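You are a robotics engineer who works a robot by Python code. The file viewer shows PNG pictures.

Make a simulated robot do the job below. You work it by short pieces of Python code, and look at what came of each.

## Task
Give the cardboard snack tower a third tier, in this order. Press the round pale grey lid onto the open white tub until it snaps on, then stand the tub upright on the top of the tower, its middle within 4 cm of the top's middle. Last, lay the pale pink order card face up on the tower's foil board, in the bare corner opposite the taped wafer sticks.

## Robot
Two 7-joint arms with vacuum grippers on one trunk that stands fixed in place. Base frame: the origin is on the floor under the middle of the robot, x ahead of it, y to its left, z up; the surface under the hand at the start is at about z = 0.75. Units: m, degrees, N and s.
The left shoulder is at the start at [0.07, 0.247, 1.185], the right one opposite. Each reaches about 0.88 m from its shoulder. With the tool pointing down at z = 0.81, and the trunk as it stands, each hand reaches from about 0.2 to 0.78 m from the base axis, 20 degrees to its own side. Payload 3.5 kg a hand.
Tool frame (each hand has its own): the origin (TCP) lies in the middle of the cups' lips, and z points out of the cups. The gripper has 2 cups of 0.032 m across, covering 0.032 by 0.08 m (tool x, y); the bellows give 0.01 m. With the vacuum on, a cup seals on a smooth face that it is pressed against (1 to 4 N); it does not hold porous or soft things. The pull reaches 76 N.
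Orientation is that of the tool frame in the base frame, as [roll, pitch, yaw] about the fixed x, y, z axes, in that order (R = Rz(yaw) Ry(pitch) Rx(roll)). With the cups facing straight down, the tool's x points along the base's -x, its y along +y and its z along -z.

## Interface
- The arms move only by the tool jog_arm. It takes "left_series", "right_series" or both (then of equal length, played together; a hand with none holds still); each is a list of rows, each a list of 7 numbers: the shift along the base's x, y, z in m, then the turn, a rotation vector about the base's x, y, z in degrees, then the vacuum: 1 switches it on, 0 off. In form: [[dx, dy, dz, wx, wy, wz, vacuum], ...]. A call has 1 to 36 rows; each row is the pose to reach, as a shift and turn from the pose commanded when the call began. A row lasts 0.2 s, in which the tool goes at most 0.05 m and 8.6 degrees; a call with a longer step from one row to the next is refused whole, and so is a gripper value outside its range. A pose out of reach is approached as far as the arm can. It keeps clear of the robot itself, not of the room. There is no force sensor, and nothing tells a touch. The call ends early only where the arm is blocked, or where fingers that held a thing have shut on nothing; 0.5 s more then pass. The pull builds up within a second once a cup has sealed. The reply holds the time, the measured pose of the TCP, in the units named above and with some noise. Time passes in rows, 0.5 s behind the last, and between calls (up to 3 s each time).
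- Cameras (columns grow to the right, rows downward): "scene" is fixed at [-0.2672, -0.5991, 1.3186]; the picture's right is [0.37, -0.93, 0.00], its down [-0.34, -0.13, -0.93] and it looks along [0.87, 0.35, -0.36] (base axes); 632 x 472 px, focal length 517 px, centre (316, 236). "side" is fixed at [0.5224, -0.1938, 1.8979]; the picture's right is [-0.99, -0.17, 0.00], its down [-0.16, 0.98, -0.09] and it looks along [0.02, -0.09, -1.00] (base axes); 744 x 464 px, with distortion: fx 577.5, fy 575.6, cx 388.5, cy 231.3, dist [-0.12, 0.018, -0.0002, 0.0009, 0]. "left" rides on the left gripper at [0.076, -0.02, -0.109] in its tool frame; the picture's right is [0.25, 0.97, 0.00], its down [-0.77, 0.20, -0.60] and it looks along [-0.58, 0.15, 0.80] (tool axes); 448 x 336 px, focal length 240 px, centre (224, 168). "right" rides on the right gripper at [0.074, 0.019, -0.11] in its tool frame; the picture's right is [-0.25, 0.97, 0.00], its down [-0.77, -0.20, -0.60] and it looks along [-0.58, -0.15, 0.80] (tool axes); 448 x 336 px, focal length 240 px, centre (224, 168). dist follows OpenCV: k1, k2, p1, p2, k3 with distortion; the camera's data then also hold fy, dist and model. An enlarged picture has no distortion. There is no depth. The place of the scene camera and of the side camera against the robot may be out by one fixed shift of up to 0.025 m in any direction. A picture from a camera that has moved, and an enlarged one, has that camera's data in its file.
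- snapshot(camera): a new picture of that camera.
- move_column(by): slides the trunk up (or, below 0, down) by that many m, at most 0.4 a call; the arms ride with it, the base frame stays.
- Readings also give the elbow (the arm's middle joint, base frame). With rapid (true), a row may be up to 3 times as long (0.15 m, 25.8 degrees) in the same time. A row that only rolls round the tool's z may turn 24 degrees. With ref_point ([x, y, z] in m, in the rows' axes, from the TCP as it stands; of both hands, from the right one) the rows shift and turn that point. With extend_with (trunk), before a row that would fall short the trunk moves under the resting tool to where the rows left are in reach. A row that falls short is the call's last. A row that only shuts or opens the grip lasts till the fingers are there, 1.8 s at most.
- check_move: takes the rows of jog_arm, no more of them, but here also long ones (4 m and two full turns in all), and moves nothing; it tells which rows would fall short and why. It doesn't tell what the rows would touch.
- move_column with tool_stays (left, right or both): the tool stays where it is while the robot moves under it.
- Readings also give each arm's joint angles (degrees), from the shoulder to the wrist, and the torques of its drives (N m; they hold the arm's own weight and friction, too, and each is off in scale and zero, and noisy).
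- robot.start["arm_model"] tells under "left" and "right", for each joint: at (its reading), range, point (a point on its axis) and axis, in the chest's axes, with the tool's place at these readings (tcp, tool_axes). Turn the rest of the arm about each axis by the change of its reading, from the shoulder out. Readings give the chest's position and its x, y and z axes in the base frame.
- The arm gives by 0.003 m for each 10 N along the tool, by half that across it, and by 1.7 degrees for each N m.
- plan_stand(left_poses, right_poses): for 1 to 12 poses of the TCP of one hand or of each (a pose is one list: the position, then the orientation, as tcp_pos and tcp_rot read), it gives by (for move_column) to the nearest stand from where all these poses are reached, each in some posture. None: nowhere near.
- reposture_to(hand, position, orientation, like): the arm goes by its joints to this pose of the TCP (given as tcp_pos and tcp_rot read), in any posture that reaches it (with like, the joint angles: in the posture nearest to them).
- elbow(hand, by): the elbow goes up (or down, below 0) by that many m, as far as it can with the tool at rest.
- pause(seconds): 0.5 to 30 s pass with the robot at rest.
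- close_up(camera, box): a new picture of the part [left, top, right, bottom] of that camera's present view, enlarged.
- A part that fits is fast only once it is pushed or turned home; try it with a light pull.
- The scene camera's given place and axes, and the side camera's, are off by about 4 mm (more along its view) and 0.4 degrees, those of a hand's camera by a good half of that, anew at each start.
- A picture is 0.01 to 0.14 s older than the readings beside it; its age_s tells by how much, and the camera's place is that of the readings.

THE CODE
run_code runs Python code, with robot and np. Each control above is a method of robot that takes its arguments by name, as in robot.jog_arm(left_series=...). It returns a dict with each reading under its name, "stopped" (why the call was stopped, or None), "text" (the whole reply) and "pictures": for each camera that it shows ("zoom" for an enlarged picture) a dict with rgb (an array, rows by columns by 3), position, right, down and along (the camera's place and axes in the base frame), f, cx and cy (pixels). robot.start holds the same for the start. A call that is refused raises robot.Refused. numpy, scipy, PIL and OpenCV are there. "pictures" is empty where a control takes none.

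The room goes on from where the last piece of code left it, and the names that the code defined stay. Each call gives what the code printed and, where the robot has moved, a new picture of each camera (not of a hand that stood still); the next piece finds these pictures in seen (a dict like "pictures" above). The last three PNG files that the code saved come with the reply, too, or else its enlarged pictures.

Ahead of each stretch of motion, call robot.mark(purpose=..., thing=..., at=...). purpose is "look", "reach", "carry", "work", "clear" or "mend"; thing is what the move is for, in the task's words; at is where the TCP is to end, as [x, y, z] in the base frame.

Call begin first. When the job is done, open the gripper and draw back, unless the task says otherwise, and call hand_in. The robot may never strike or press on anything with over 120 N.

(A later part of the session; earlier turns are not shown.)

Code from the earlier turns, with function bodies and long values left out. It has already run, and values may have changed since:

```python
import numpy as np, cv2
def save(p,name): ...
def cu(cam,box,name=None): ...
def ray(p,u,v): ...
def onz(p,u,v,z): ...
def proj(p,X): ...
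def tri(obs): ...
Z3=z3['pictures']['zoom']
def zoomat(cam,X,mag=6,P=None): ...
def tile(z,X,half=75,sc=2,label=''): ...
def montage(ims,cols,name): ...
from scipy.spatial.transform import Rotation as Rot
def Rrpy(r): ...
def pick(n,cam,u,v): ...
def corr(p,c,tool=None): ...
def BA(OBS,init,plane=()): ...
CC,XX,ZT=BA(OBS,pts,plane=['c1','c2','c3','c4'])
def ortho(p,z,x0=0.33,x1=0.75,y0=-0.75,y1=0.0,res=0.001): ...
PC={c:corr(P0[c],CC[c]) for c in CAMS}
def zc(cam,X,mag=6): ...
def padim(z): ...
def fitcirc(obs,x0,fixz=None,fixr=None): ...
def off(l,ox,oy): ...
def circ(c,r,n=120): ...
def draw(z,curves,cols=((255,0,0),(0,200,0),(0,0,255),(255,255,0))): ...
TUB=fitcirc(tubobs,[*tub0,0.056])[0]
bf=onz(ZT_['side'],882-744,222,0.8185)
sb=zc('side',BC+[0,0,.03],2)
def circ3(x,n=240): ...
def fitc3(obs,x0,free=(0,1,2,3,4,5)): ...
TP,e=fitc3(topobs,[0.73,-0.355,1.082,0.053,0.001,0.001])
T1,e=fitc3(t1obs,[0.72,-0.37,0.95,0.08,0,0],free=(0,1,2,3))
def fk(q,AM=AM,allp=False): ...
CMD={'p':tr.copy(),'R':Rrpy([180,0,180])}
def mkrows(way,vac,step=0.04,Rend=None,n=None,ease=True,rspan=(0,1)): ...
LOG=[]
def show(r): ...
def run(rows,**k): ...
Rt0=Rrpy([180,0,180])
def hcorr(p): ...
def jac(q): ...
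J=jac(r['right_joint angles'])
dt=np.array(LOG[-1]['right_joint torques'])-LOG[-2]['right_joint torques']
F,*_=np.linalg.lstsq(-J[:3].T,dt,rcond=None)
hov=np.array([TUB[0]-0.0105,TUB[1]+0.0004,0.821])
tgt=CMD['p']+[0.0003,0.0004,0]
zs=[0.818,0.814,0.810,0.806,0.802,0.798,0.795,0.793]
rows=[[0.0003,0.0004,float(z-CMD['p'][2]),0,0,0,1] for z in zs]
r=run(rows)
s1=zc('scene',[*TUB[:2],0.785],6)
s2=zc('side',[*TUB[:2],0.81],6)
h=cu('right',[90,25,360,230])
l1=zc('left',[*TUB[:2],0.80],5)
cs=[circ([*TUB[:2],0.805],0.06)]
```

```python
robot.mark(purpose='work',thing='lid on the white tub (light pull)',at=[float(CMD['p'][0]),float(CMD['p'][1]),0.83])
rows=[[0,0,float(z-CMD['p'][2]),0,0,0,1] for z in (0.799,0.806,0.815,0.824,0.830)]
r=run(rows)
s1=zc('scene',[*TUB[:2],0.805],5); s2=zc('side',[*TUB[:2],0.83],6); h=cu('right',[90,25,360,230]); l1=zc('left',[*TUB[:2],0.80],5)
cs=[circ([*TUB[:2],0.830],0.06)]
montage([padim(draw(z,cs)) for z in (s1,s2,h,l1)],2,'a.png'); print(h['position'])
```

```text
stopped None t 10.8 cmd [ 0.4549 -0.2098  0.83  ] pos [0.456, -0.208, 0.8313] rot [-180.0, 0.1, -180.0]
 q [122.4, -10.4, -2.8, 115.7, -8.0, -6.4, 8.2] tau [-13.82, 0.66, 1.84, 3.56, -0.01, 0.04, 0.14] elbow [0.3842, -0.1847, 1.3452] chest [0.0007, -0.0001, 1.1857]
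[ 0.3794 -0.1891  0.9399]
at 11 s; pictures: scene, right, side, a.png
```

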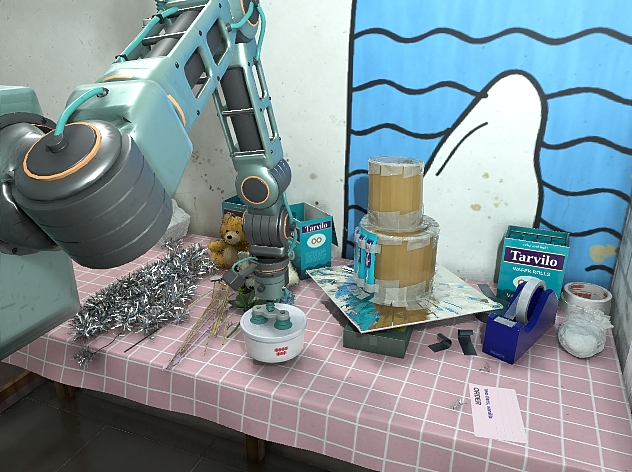

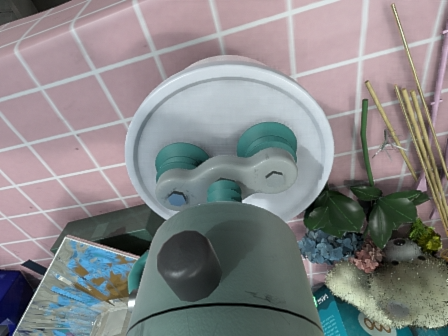

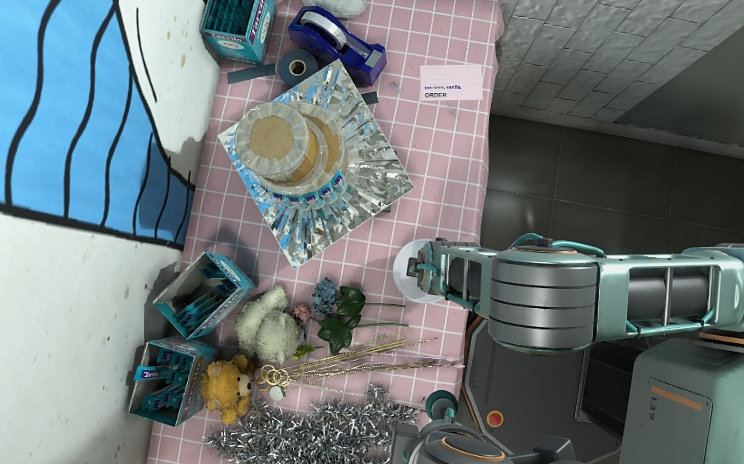

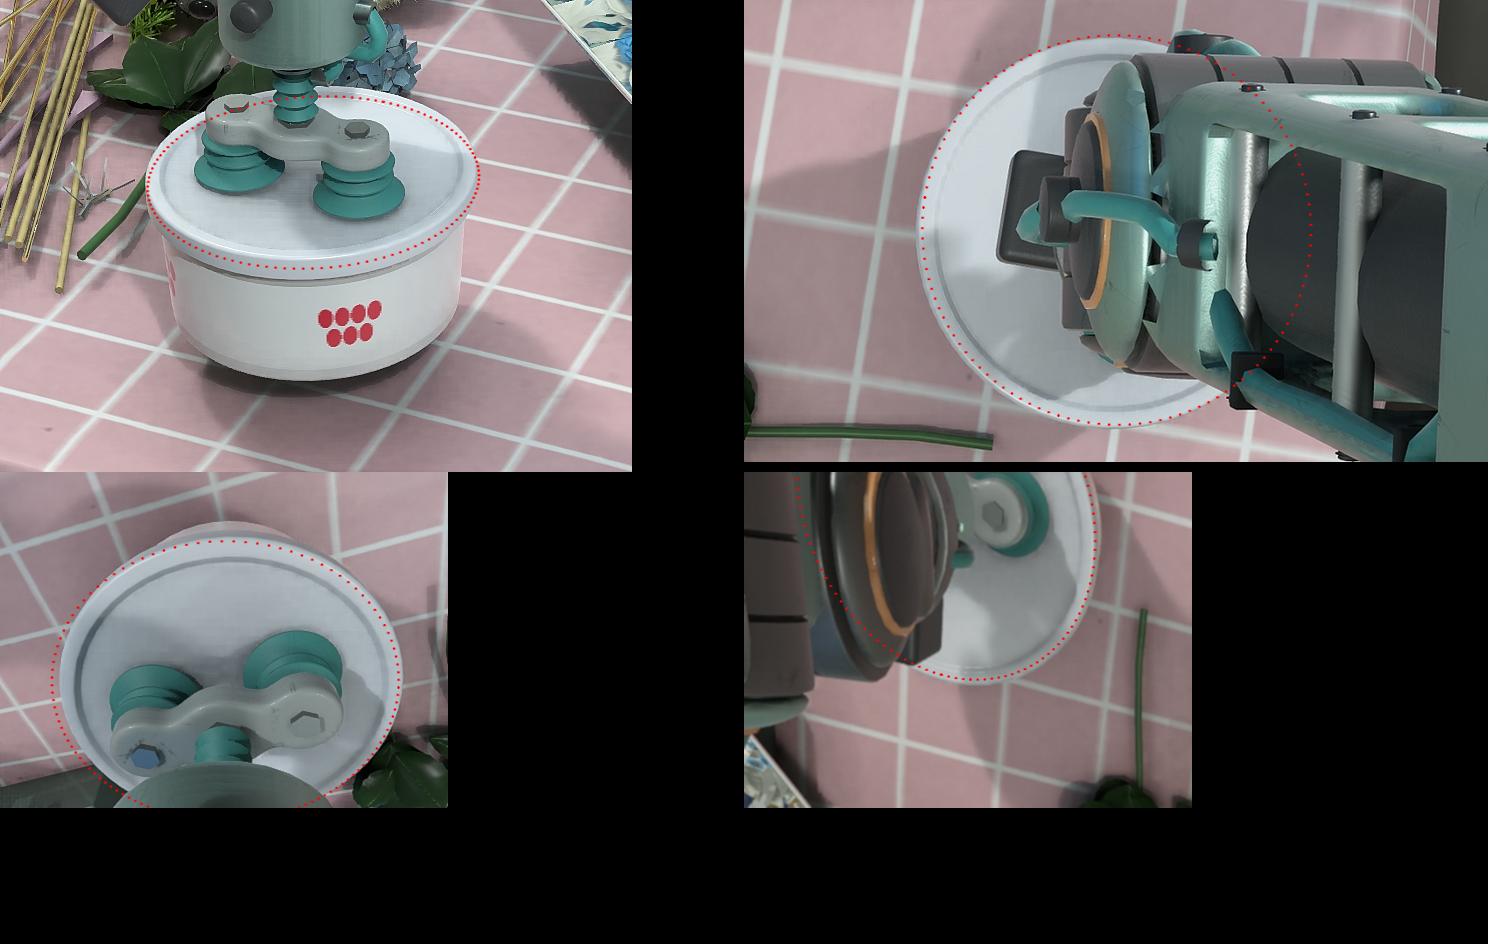

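```python
hov=np.array([0.712,-0.353,1.150])
robot.mark(purpose='carry',thing='white tub with its lid',at=[0.712,-0.353,1.137])
r=robot.move_column(by=0.145); CMD['p']=CMD['p']+[0,0,0.145]; show(r)
Rtop=Rot.from_rotvec([-0.4,3.5,0],degrees=True).as_matrix()@Rt0
rows=mkrows([[0.485,-0.245,1.10],[0.56,-0.295,1.168],[0.68,-0.345,1.170],hov],1,step=0.036,Rend=Rtop,rspan=(0.4,1))
print(np.round(np.array(rows)[:,:3]+CMD['p'],3))
ck=robot.check_move(right_series=rows)['text'];print(ck)
if 'every row' in ck and abs(r['right_tcp_pos'][2]-CMD['p'][2])<0.004:
    r=run(rows)
    s1=zc('scene',[0.72,-0.355,1.115],6); s2=zc('side',[0.72,-0.355,1.12],4); h=cu('right',[60,0,390,250]); 
    montage([padim(draw(z,[circ3(TP,100)])) for z in (s1,s2,h)],2,'a.png'); print(h['position'])
```

```text
stopped None t 13.1 cmd [ 0.4549 -0.2098  0.975 ] pos [0.4559, -0.2088, 0.9745] rot [-180.0, 0.1, -180.0]
 q [122.2, -10.6, -3.0, 115.6, -8.2, -6.3, 8.3] tau [-13.68, 0.13, 1.79, 4.05, -0.03, 0.07, 0.11] elbow [0.3846, -0.1818, 1.4884] chest [0.0004, 0.0006, 1.3303]
[[ 0.455 -0.21   0.979]
 [ 0.455 -0.212  0.989]
 [ 0.457 -0.215  1.006]
 [ 0.46  -0.22   1.027]
 [ 0.466 -0.227  1.051]
 [ 0.476 -0.236  1.078]
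 [ 0.488 -0.248  1.106]
 [ 0.505 -0.261  1.131]
 [ 0.527 -0.276  1.154]
 [ 0.555 -0.292  1.167]
 [ 0.585 -0.308  1.169]
 [ 0.615 -0.321  1.169]
 [ 0.642 -0.332  1.17 ]
 [ 0.667 -0.341  1.17 ]
 [ 0.688 -0.347  1.168]
 [ 0.701 -0.351  1.159]
 [ 0.709 -0.352  1.152]
 [ 0.712 -0.353  1.15 ]]
every row is in reach
stopped None t 16.9 cmd [ 0.712 -0.353  1.15 ] pos [0.7138, -0.3522, 1.149] rot [-179.7, -3.4, -179.9]
 q [112.2, 8.0, -7.8, 44.1, -10.6, -71.0, -0.7] tau [-30.88, 2.13, 0.04, 20.3, 0.04, 0.16, 0.17] elbow [0.4077, -0.3013, 1.437] chest [-0.0001, 0.0006, 1.3303]
[ 0.6439 -0.331   1.2636]
at 17 s; pictures: scene, right, left, side, a.png
```

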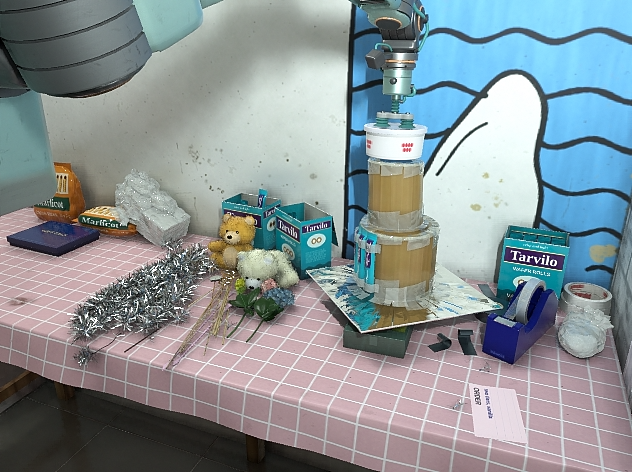

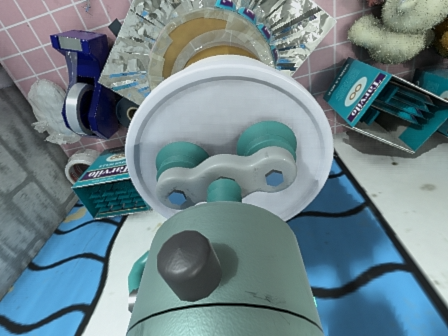

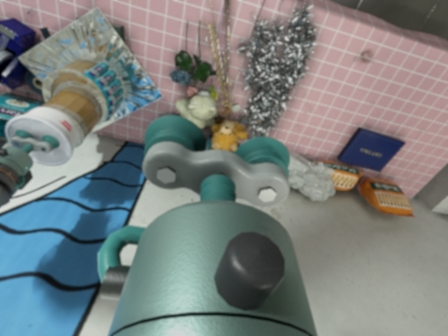

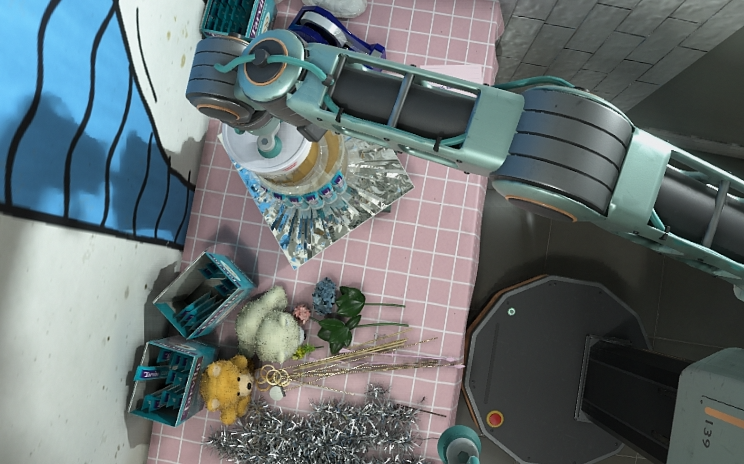

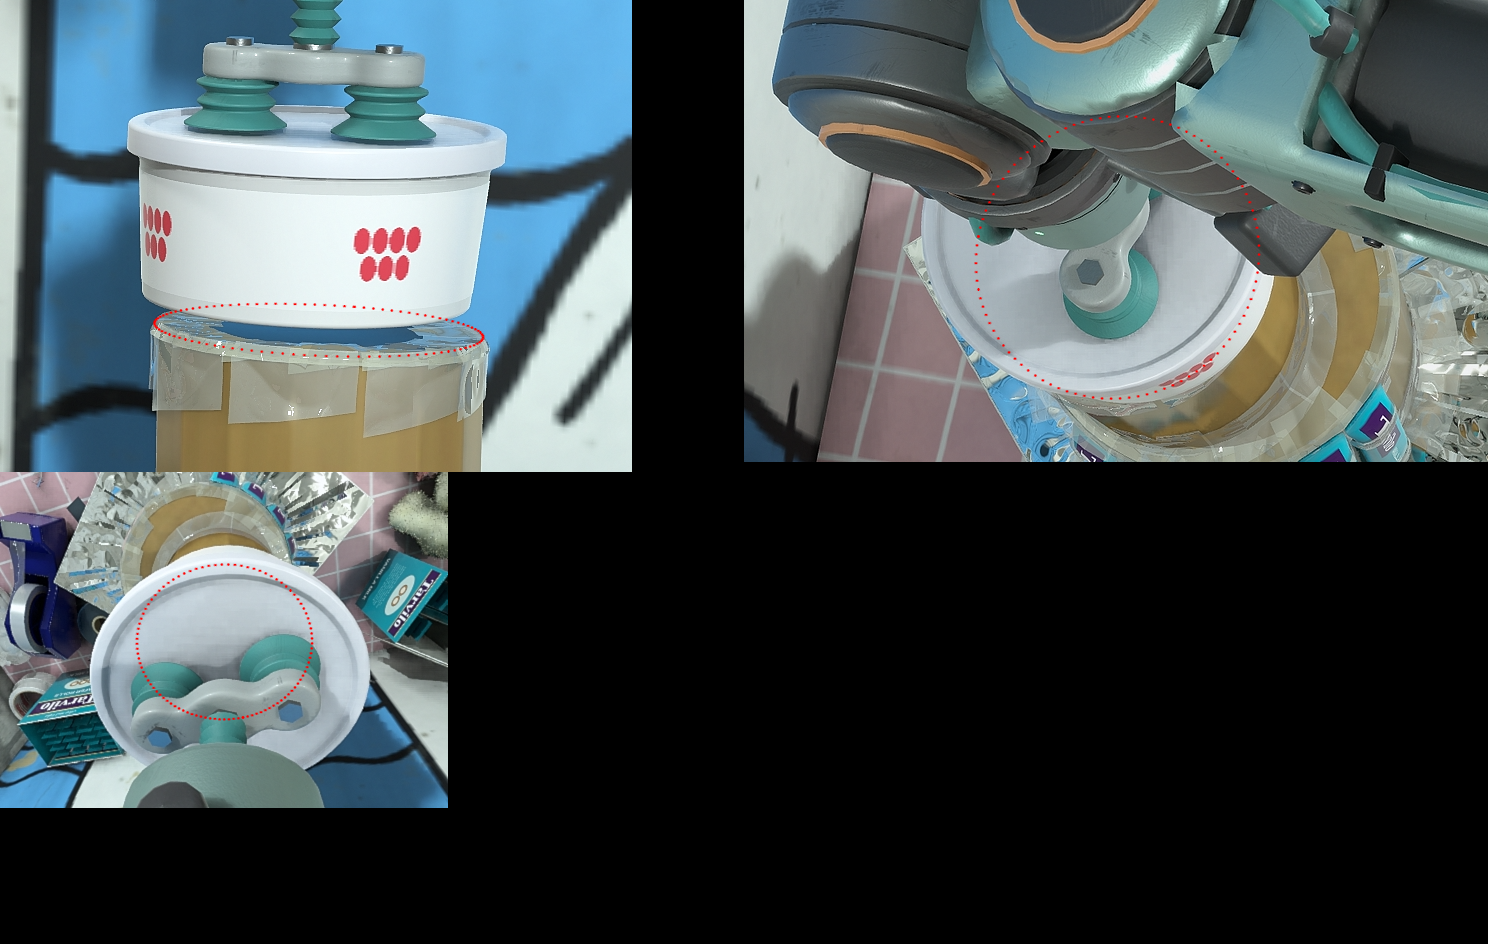

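```python
tp=np.array([0.7133,-0.3523,1.1495])
B=tp+[0.0079,0,-0.0546]
c=proj(s1,circ3([*B,0.051,-0.007,0.061])); print(c[:,1].max(),c[:,0].min(),c[:,0].max())
Lc=tp+[0.0113,0,0.0013]; c=proj(s1,circ3([*Lc,0.06,-0.007,0.061])); print(c[:,1].min(),c[:,1].max(),c[:,0].min(),c[:,0].max())
tgt=CMD['p']+[0.007,-0.0025,-0.0135]
rows=mkrows([CMD['p']+[0.0062,-0.0022,-0.005],tgt],1,n=5)
ck=robot.check_move(right_series=rows)['text'];print(ck)
if 'every row' in ck:
    robot.mark(purpose='carry',thing='white tub with its lid',at=tgt.tolist())
    r=run(rows)
    s1=zc('scene',[0.72,-0.355,1.115],6); s2=zc('side',[0.72,-0.355,1.12],4); h=cu('right',[60,0,390,250]); l1=cu('left',[0,70,130,170])
    montage([padim(draw(z,[circ3(TP,40)])) for z in (s1,s2,h,l1)],2,'a.png'); print(h['position'])
```

```text
321.7981797401 147.56162501156217 462.9880706701176
101.85009288956701 142.56554558614596 128.88022911550684 506.9404473574897
every row is in reach
stopped None t 18.2 cmd [ 0.719  -0.3555  1.1365] pos [0.7193, -0.3545, 1.1388] rot [-179.8, -3.6, -179.9]
 q [109.3, 8.6, -7.2, 39.9, -10.2, -72.4, -1.0] tau [-34.1, 1.44, 0.42, 21.36, -0.05, 0.38, 0.15] elbow [0.4114, -0.3009, 1.4155] chest [-0.001, 0.0004, 1.3308]
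[ 0.6503 -0.3349  1.2523]
at 18 s; pictures: scene, right, side, a.png
```

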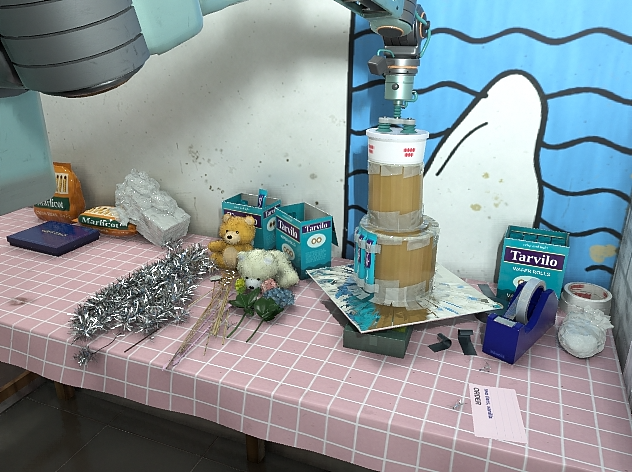

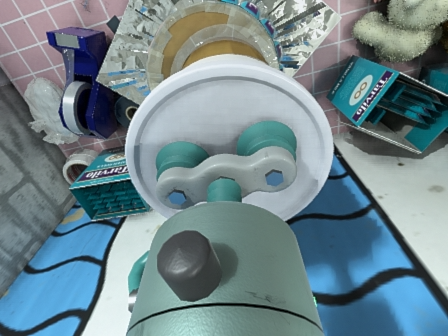

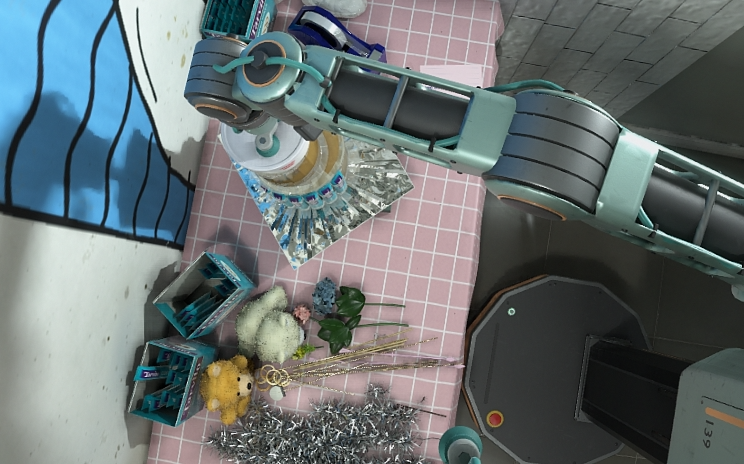

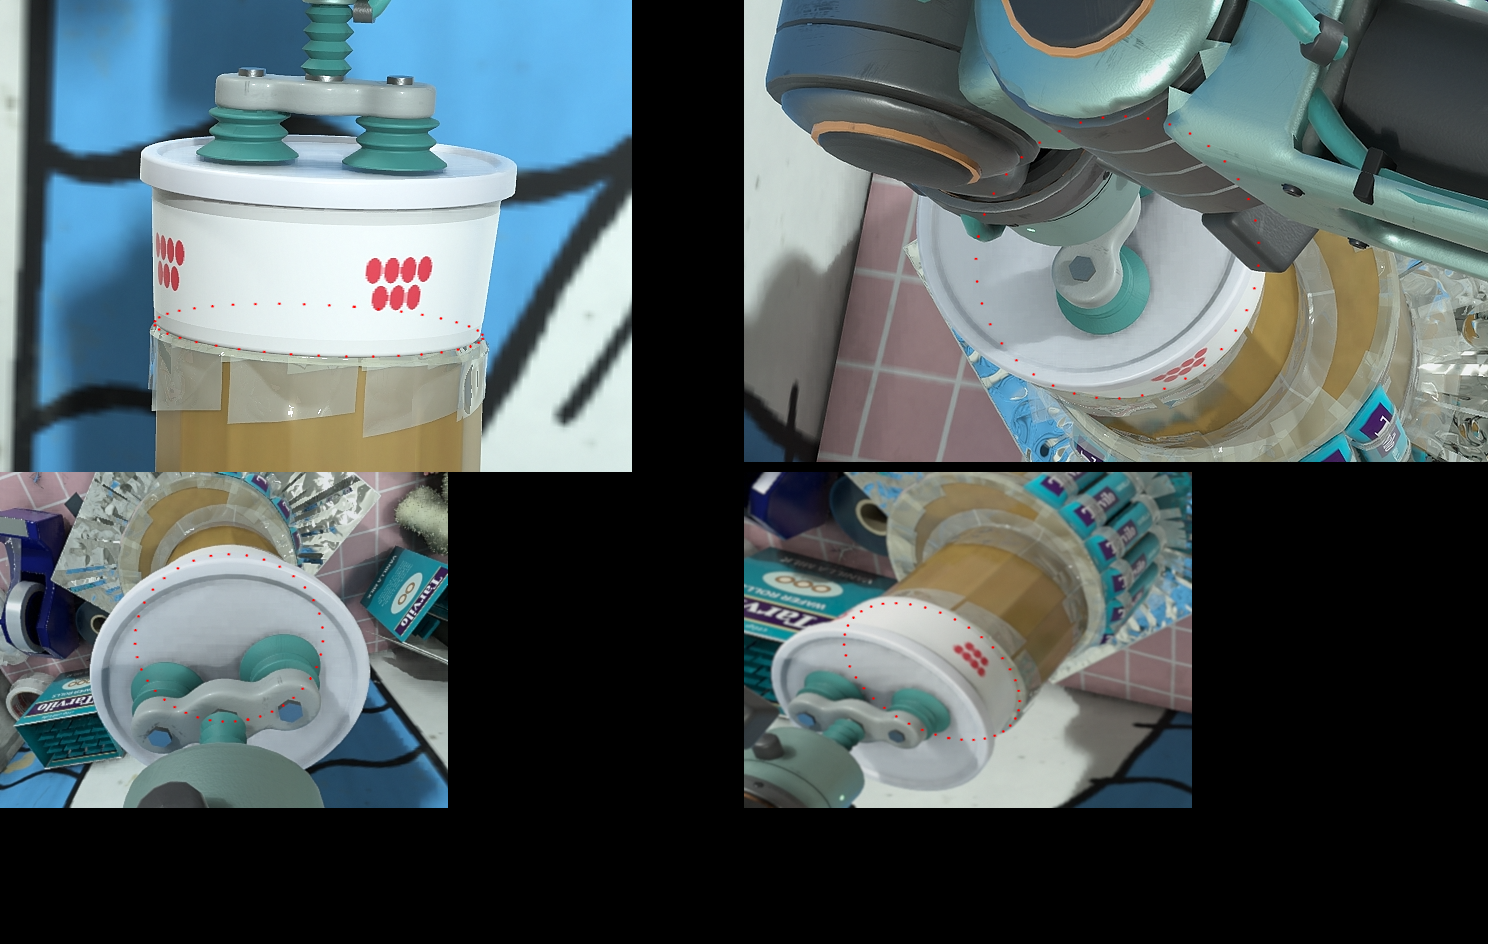

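```python
sf=zc('scene',[0.70,-0.44,0.87],3.3)
base=[0.706,-0.379,0.8185]
def rect(c,ang,z,n=25):
    a=np.radians(ang);e=np.array([np.cos(a),np.sin(a),0]);f=np.array([-e[1],e[0],0]);c=np.array([c[0],c[1],z])
    K=[c+e*.0635*i+f*.038*j for i,j in((1,1),(1,-1),(-1,-1),(-1,1),(1,1))]
    return np.vstack([np.linspace(K[i],K[i+1],n) for i in range(4)])
cs=[circ(base,0.079),circ3(T1,100),rect([0.7015,-0.506],-4,0.8185)]
hh=cu('right',[60,0,360,200])
montage([padim(draw(z,cs)) for z in (sf,sb,hh,corr(Z3,CC['scene']))],2,'a.png')
for x,y in ((0.68,-0.51),(0.69,-0.51),(0.70,-0.51),(0.69,-0.52),(0.70,-0.52)):
    d=np.array([x,y,0.82+0.30])-CMD['p']
    print(x,y,robot.check_move(right_series=[[*d,*Rot.from_matrix(Rot.from_euler('z',80,degrees=True).as_matrix()@Rt0@CMD['R'].T).as_rotvec(degrees=True),1]])['text'])
```

```text
0.68 -0.51 every row is in reach
0.69 -0.51 every row is in reach
0.7 -0.51 every row is in reach
0.69 -0.52 every row is in reach
0.7 -0.52 every row is in reach
at 18 s; pictures: scene, side, a.png
```

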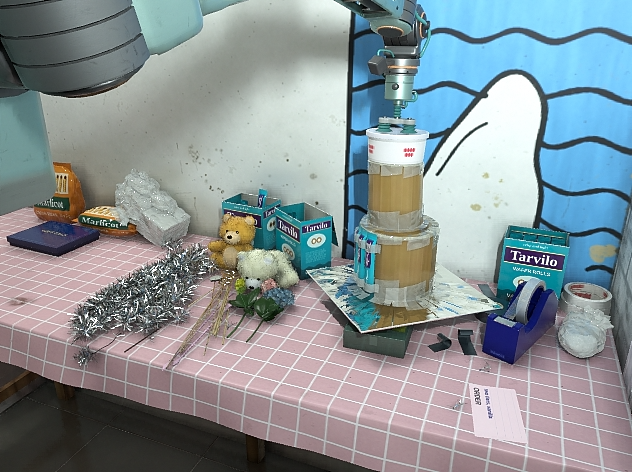

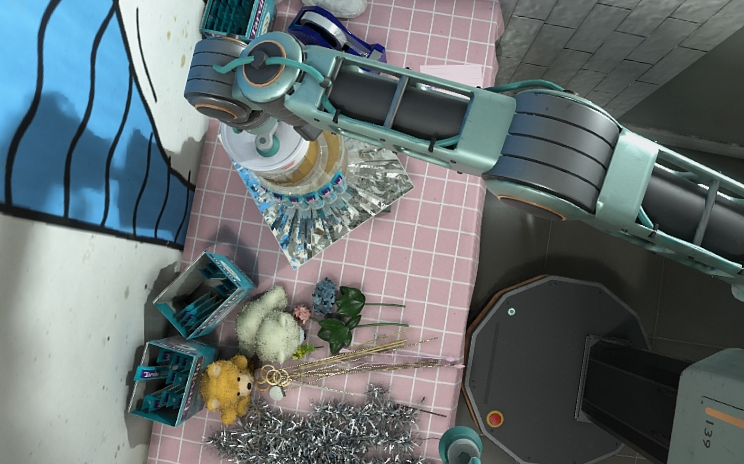

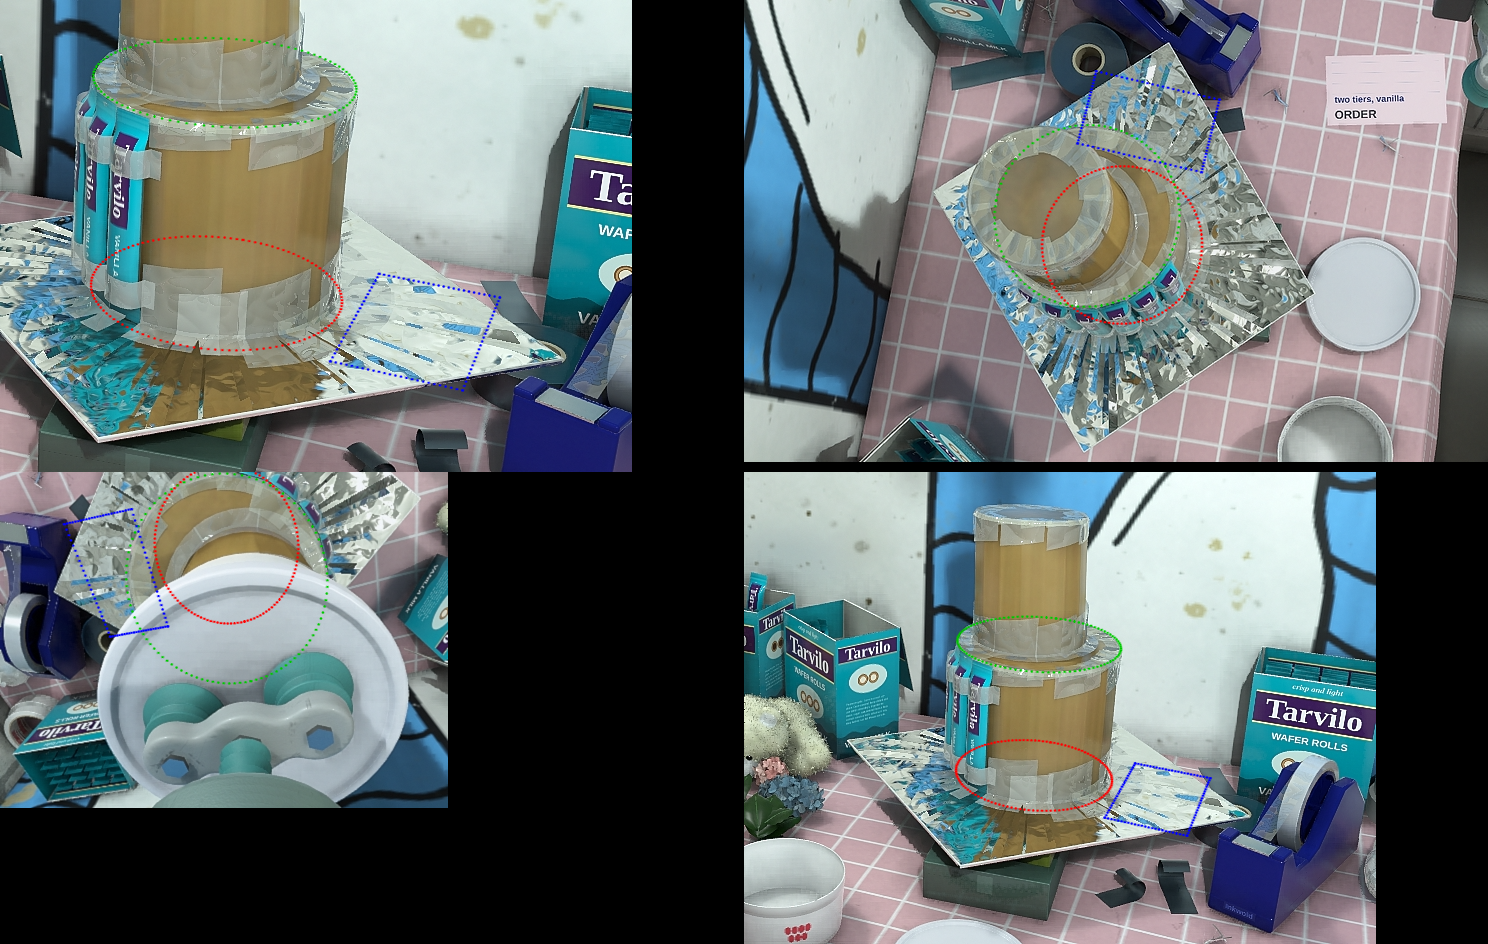

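```python
print('table end',onz(PC['right'],78,58,ZT),onz(PC['right'],140,185,ZT))
print('tape top',tri([(PC['scene'],533,280),(PC['side'],322,15)]))
cc=np.mean([XX[k] for k in('c1','c2','c3','c4')],0); a=np.radians(10.5)
e=np.array([np.cos(a),np.sin(a),0]); f=np.array([-e[1],e[0],0])
GC=cc-0.010*e-0.014*f; print(cc,GC)
def Rz(d): return Rot.from_euler('z',d,degrees=True).as_matrix()
p=CMD['p'].copy()
up=np.array([GC[0],GC[1],1.10])
rows=mkrows([p+[0.0005,0,0.022],p+[-0.03,-0.03,0.045],[0.58,-0.50,1.17],up],0,Rend=Rz(100.5)@Rt0,rspan=(0.05,1),n=20)
R_=np.array(rows); print(np.linalg.norm(np.diff(R_[:,3:6],axis=0),axis=1).max()); print(np.round(R_[:,:3]+p,3))
ck=robot.check_move(right_series=rows)['text'];print(ck)
if 'every row' in ck:
    robot.mark(purpose='clear',thing='white tub with its lid',at=(p+R_[4,:3]).tolist())
    r=run([[0,0,0,0,0,0,0]])
    robot.mark(purpose='reach',thing='pale pink order card',at=[float(GC[0]),float(GC[1]),0.75])
    r=run(rows)
    if not r['stopped']:
        r=robot.move_column(by=-0.29); CMD['p']=CMD['p']+[0,0,-0.29]; show(r)
    s1=zc('scene',GC+[0,0,0.03],4); s2=zc('side',[0.72,-0.355,1.12],4); h=cu('right',[60,0,390,250]); s3=zc('scene',[0.72,-0.355,1.115],6)
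    cs=[rect(cc,10.5,ZT),circ(GC+0.024*e,.016,40),circ(GC-0.024*e,.016,40),circ3(TP,40)]
    montage([padim(draw(z,cs if z is not h else cs[:3])) for z in (s1,s2,h,s3)],2,'a.png'); print(h['position'])
```

```text
table end [ 0.39753917 -0.79734226  0.74929495] [ 0.78037185 -0.83668692  0.74929495]
tape top (array([ 0.73261469, -0.64290728,  0.87271234]), [0.0056, 0.0056])
[ 0.46932025 -0.60290688  0.74929466] [ 0.462039   -0.6184948   0.74929466]
7.911305852537206
[[ 0.719 -0.356  1.14 ]
 [ 0.719 -0.356  1.148]
 [ 0.719 -0.356  1.162]
 [ 0.709 -0.365  1.173]
 [ 0.695 -0.38   1.181]
 [ 0.678 -0.397  1.181]
 [ 0.659 -0.417  1.18 ]
 [ 0.639 -0.438  1.179]
 [ 0.618 -0.46   1.176]
 [ 0.597 -0.482  1.173]
 [ 0.576 -0.505  1.169]
 [ 0.555 -0.526  1.163]
 [ 0.535 -0.545  1.154]
 [ 0.518 -0.563  1.143]
 [ 0.502 -0.579  1.132]
 [ 0.488 -0.593  1.122]
 [ 0.477 -0.603  1.113]
 [ 0.469 -0.612  1.106]
 [ 0.464 -0.617  1.102]
 [ 0.462 -0.618  1.1  ]]
every row is in reach
stopped None t 19.1 cmd [ 0.719  -0.3555  1.1365] pos [0.7187, -0.3548, 1.1377] rot [-179.8, -3.6, -179.9]
 q [109.3, 8.5, -7.2, 40.1, -10.2, -72.3, -1.0] tau [30.58, -0.21, 0.4, -8.43, -0.01, -0.07, 0.14] elbow [0.4129, -0.3047, 1.4188] chest [-0.0005, 0.0001, 1.3307]
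stopped None t 23.3 cmd [ 0.462  -0.6185  1.1   ] pos [0.462, -0.6194, 1.0993] rot [180.0, 0.2, -79.6]
 q [117.4, 18.4, -60.2, 81.7, -54.6, -31.0, -113.3] tau [21.78, -4.09, -2.92, -5.39, 0.07, 0.14, 0.21] elbow [0.3678, -0.3852, 1.4676] chest [-0.0006, -0.0011, 1.33]
stopped None t 27.5 cmd [ 0.462  -0.6185  0.81  ] pos [0.4624, -0.62, 0.8096] rot [-180.0, 0.1, -79.8]
 q [116.7, 18.1, -61.1, 81.5, -56.0, -30.3, -112.5] tau [21.92, -3.2, -3.13, -5.47, 0.09, 0.21, 0.19] elbow [0.3741, -0.3821, 1.1762] chest [-0.0014, -0.0006, 1.0407]
[ 0.4566 -0.6942  0.92  ]
at 27 s; pictures: scene, right, left, side, a.png
```

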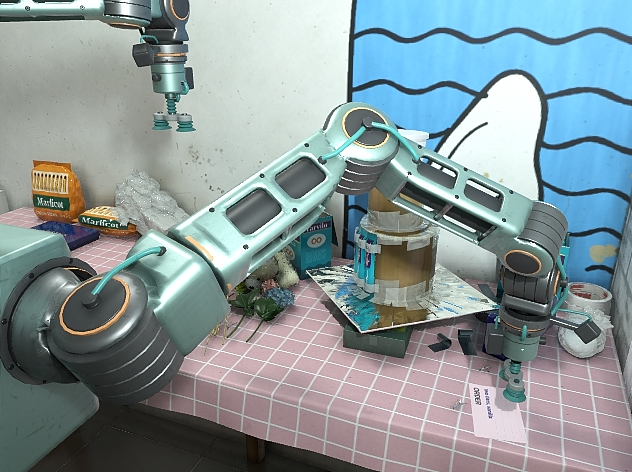

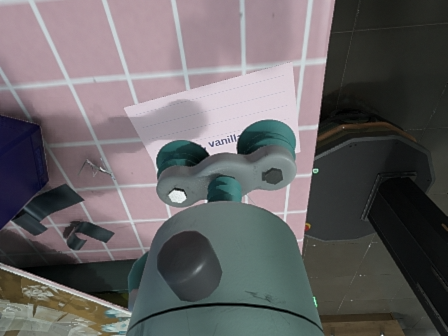

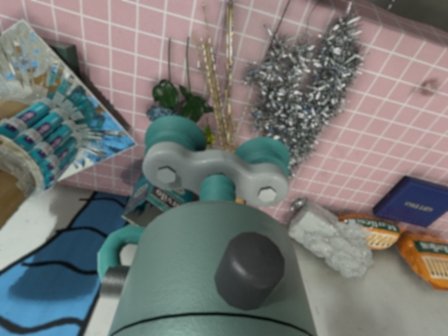

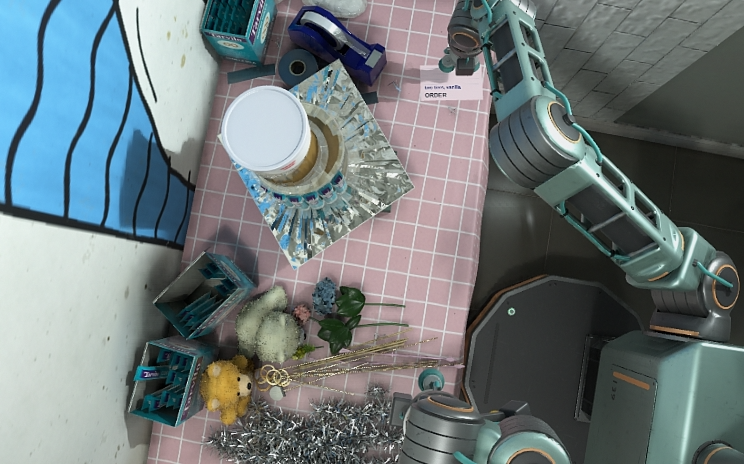

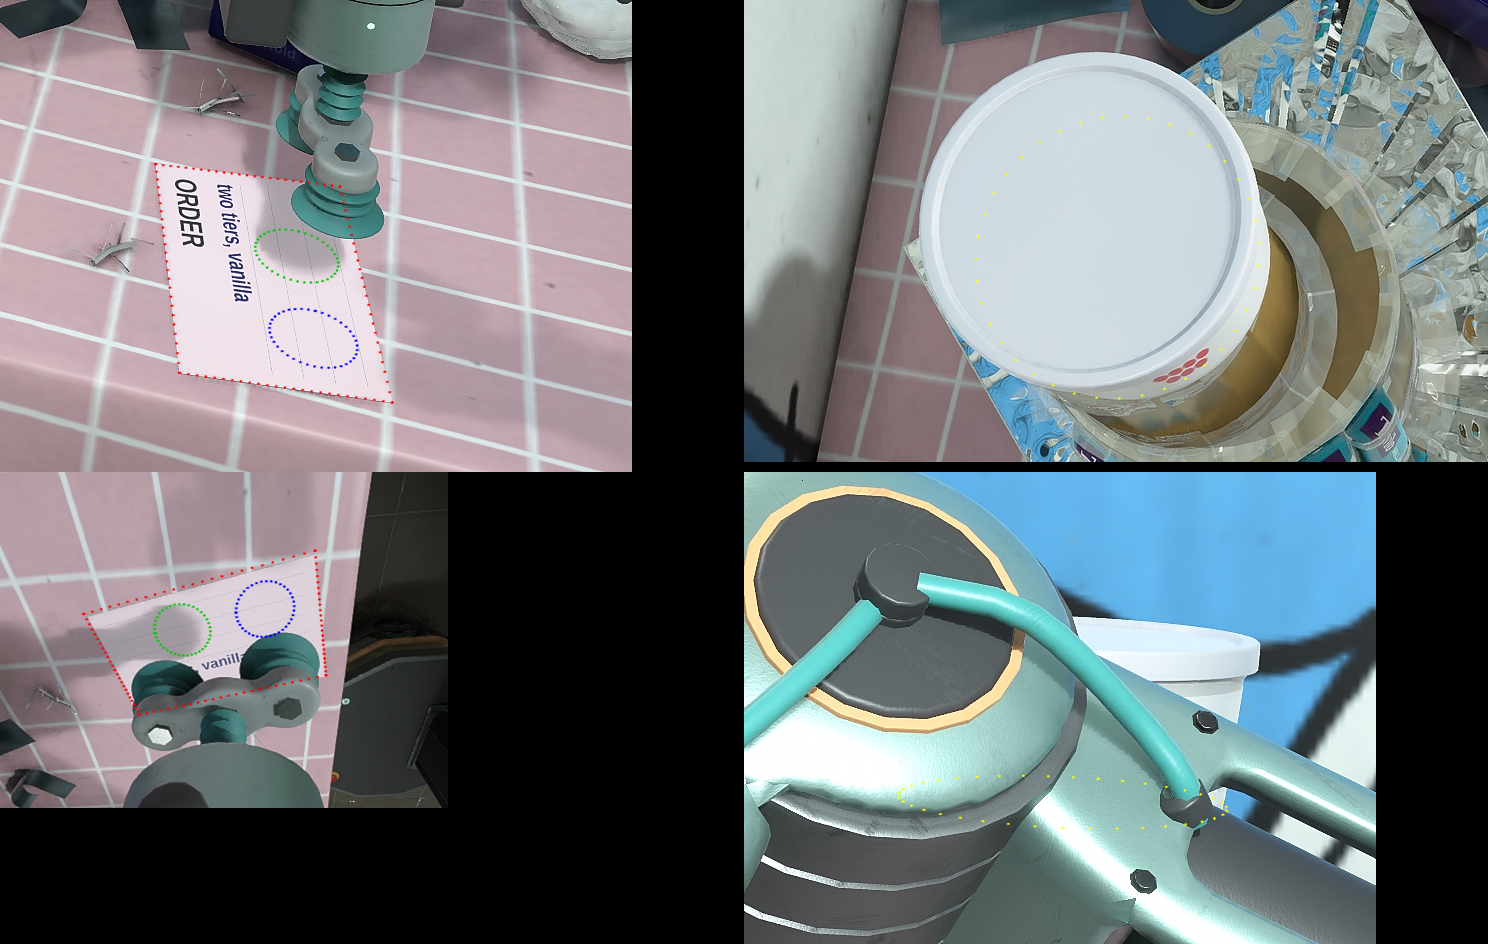

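```python
CMD['p']=np.array([0.4622,-0.6197,0.8098])
tgt=np.array([GC[0],GC[1]+0.0005,0.7475])
robot.mark(purpose='reach',thing='pale pink order card',at=tgt.tolist())
rows=mkrows([tgt],1,n=6)
r=run(rows)
s1=zc('scene',GC+[0,0,0.06],3); h=cu('right',[60,30,390,280]); s2=zc('side',GC+[0,0,0.06],4)
montage([padim(z) for z in (s1,s2,h)],2,'a.png'); print(h['position'])
```

```text
stopped None t 28.9 cmd [ 0.462  -0.618   0.7475] pos [0.4599, -0.6188, 0.751] rot [-180.0, 0.1, -79.8]
 q [109.9, 19.8, -57.0, 80.2, -53.2, -24.9, -112.9] tau [16.64, -1.6, -1.66, -2.96, -0.04, 0.15, 0.24] elbow [0.3843, -0.392, 1.1365] chest [0.0002, 0.0005, 1.0419]
[ 0.4542 -0.6935  0.8601]
at 29 s; pictures: scene, right, side, a.png
```

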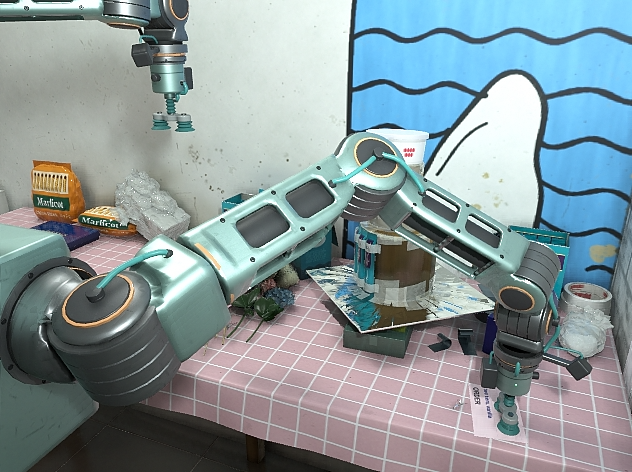

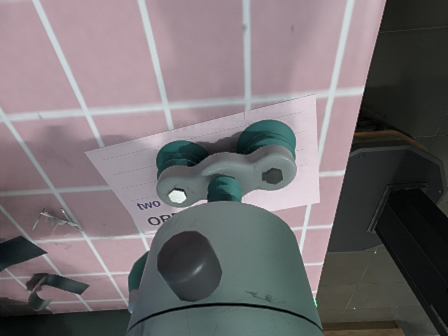

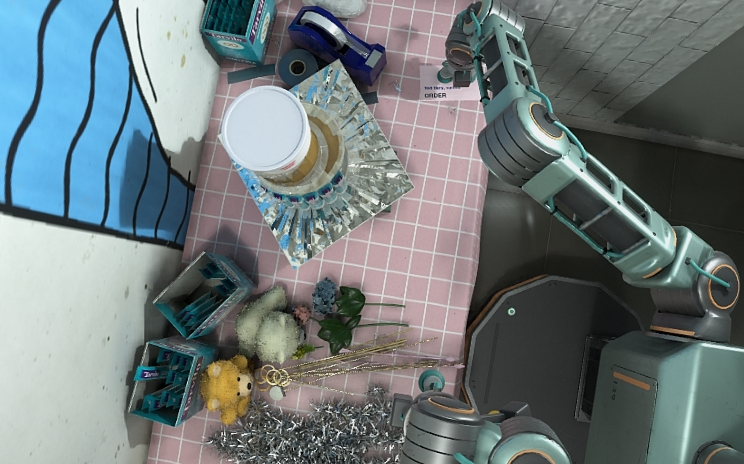

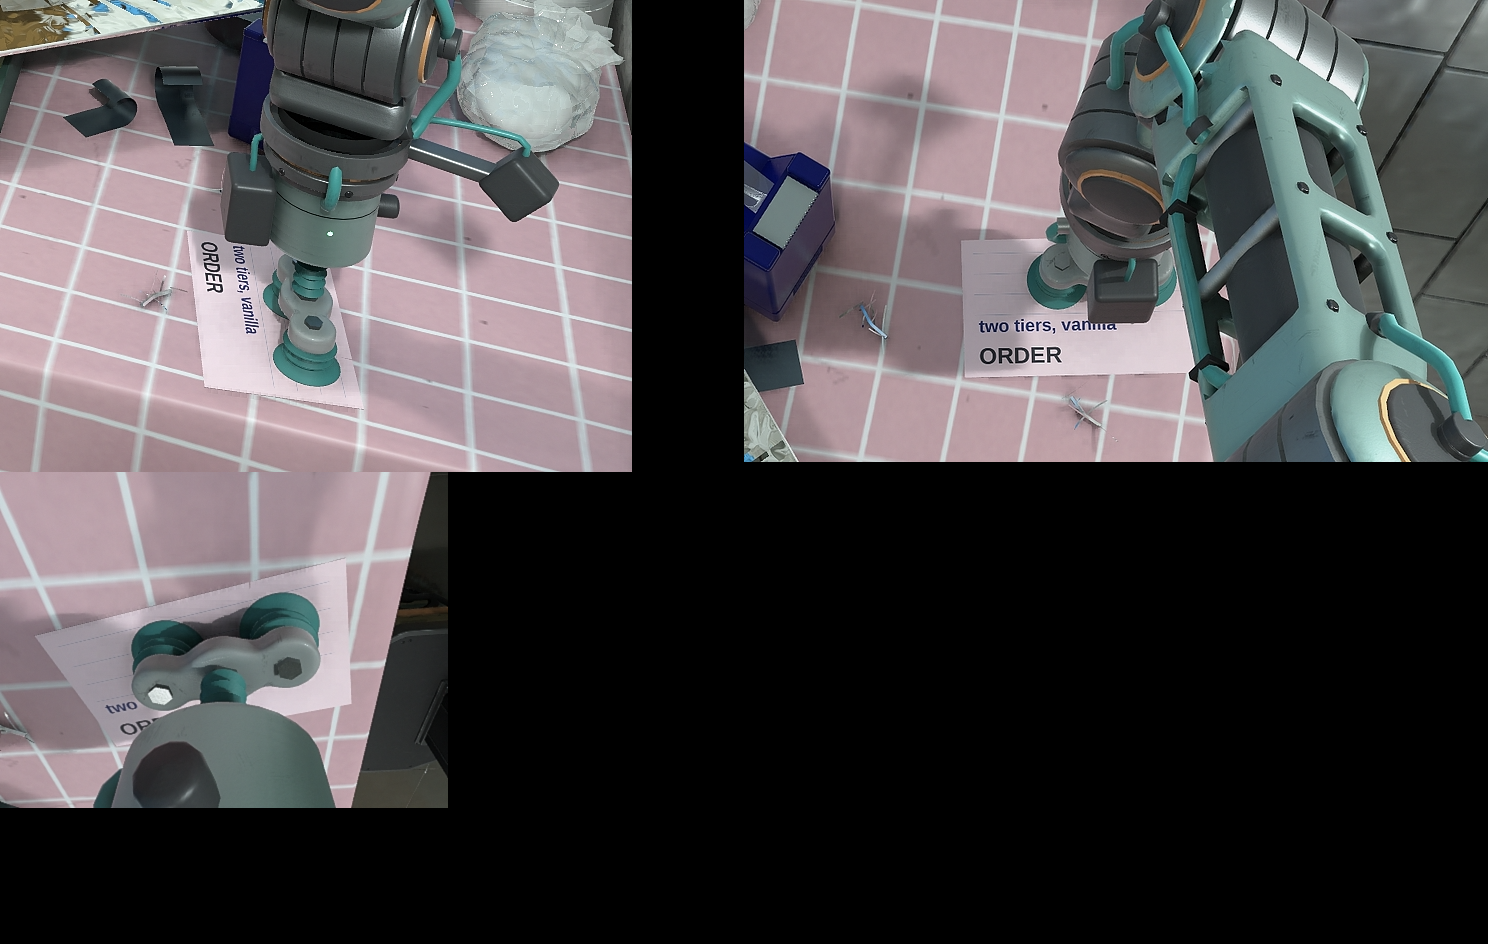

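```python
CMD['p']=np.array([0.4612,-0.6184,0.7475])
hov=np.array([0.6897,-0.5155,0.829])
rows=mkrows([[0.4615,-0.618,0.765],[0.485,-0.585,0.838],[0.56,-0.532,0.858],[0.665,-0.517,0.845],hov],1,step=0.033,Rend=Rz(86)@Rt0,rspan=(0.1,0.7))
print(np.round(np.array(rows)[:,:3]+CMD['p'],3))
ck=robot.check_move(right_series=rows)['text'];print(ck)
if 'every row' in ck:
    robot.mark(purpose='carry',thing='pale pink order card',at=[0.6897,-0.5155,0.82])
    r=run(rows)
    CT=np.array([0.7021,-0.5021,0.8185])
    s1=zc('scene',CT+[0,0,0.03],4); h=cu('right',[20,0,420,300]); s2=zc('side',CT+[0,0,0.02],4); s3=zc('scene',CT+[0,0,0.12],2.2)
    cs=[rect(CT,-4,0.8185,12),np.vstack([np.linspace(XX['br'],XX['bn'],30),np.linspace(XX['br'],bf,30)])]
    montage([padim(draw(z,cs)) for z in (s1,s2,h,s3)],2,'a.png'); print(h['position'])
```

```text
[[ 0.461 -0.618  0.751]
 [ 0.461 -0.618  0.762]
 [ 0.463 -0.616  0.778]
 [ 0.467 -0.61   0.798]
 [ 0.474 -0.599  0.82 ]
 [ 0.487 -0.583  0.839]
 [ 0.507 -0.563  0.849]
 [ 0.532 -0.545  0.855]
 [ 0.56  -0.532  0.858]
 [ 0.59  -0.526  0.857]
 [ 0.618 -0.522  0.854]
 [ 0.643 -0.519  0.85 ]
 [ 0.664 -0.517  0.845]
 [ 0.678 -0.516  0.838]
 [ 0.687 -0.516  0.831]
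 [ 0.69  -0.516  0.829]]
every row is in reach
stopped None t 32.6 cmd [ 0.6897 -0.5155  0.829 ] pos [0.6916, -0.5156, 0.8302] rot [179.9, 0.0, -93.8]
 q [100.6, 24.9, -13.7, 23.3, -34.4, -73.8, -79.6] tau [24.16, -1.21, 0.48, -6.02, -0.04, 0.18, 0.17] elbow [0.3902, -0.4037, 1.0705] chest [0.0007, -0.0003, 1.0408]
[ 0.6673 -0.5865  0.9386]
at 33 s; pictures: scene, right, side, a.png
```

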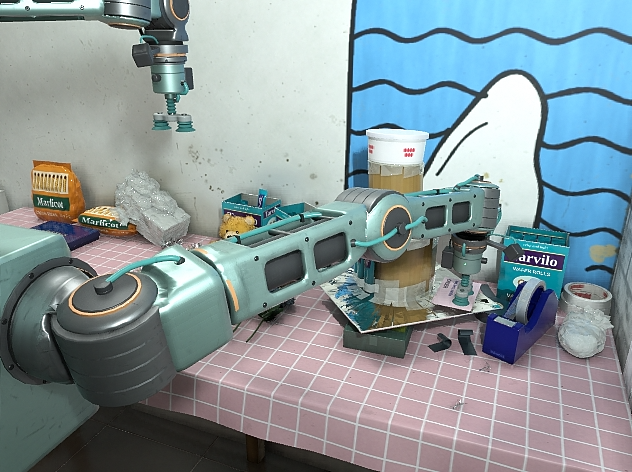

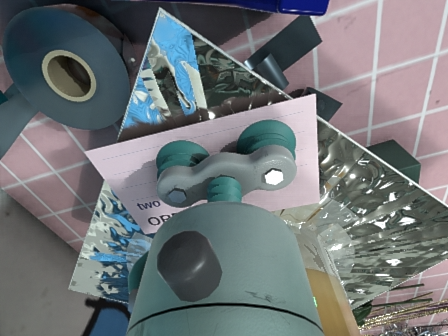

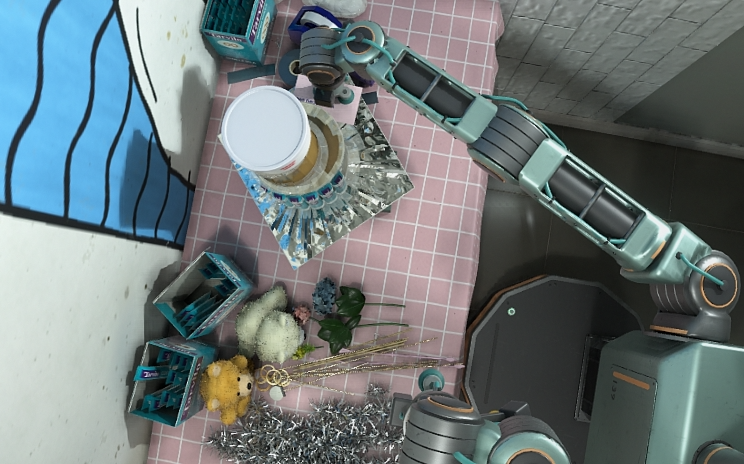

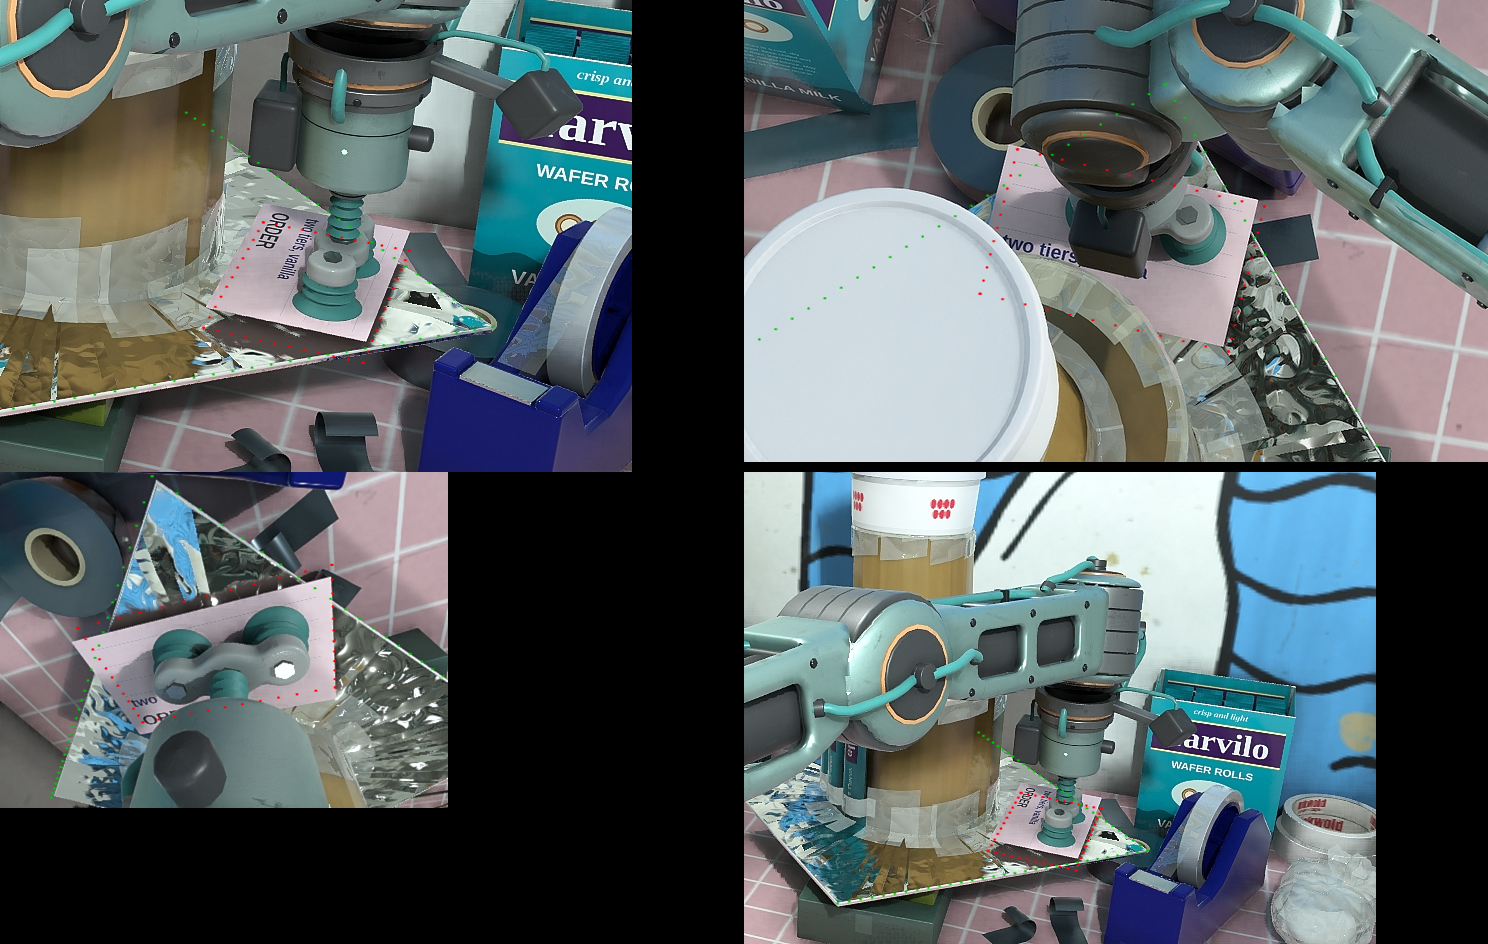

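```python
k1,e1=tri([(s1,365,341),(s2,1257-744,199)]);k2,e2=tri([(s1,207,305),(s2,1226-744,347)]);k3,e3=tri([(s1,408,228),(s2,1008-744,146)])
print(k1,e1,k2,e2,k3,e3,'centre',(k2+k3)/2)
gap=np.mean([k1[2],k2[2],k3[2]])-0.8182; print(gap)
if 0.008<gap<0.014:
    tgt=CMD['p']+[-0.0015,0,-(gap-0.0008)]
    robot.mark(purpose='carry',thing='pale pink order card',at=tgt.tolist())
    r=run(mkrows([tgt],1,n=4))
    s1=zc('scene',CT+[0,0,0.02],6); h=cu('right',[20,0,420,300]); s2=zc('side',CT+[0,0,0.02],4)
    montage([padim(draw(z,cs)) for z in (s1,s2,h)],2,'a.png'); print(h['position'])
```

```text
[ 0.63931488 -0.53517972  0.82841374] [0.0002, 0.0002] [ 0.6419901  -0.45953418  0.83044105] [0.0008, 0.0008] [ 0.7654212  -0.54192488  0.82990382] [0.0004, 0.0004] centre [ 0.70370565 -0.50072953  0.83017244]
0.011386206764286033
stopped None t 33.9 cmd [ 0.6882 -0.5155  0.8184] pos [0.6901, -0.5145, 0.819] rot [-180.0, 0.0, -93.8]
 q [100.1, 24.7, -14.5, 24.1, -35.1, -72.2, -79.0] tau [22.9, -0.37, 0.58, -6.19, 0.04, 0.22, 0.17] elbow [0.3904, -0.4041, 1.0669] chest [0.0006, -0.0002, 1.0408]
[ 0.6651 -0.5857  0.9282]
at 34 s; pictures: scene, right, side, a.png
```

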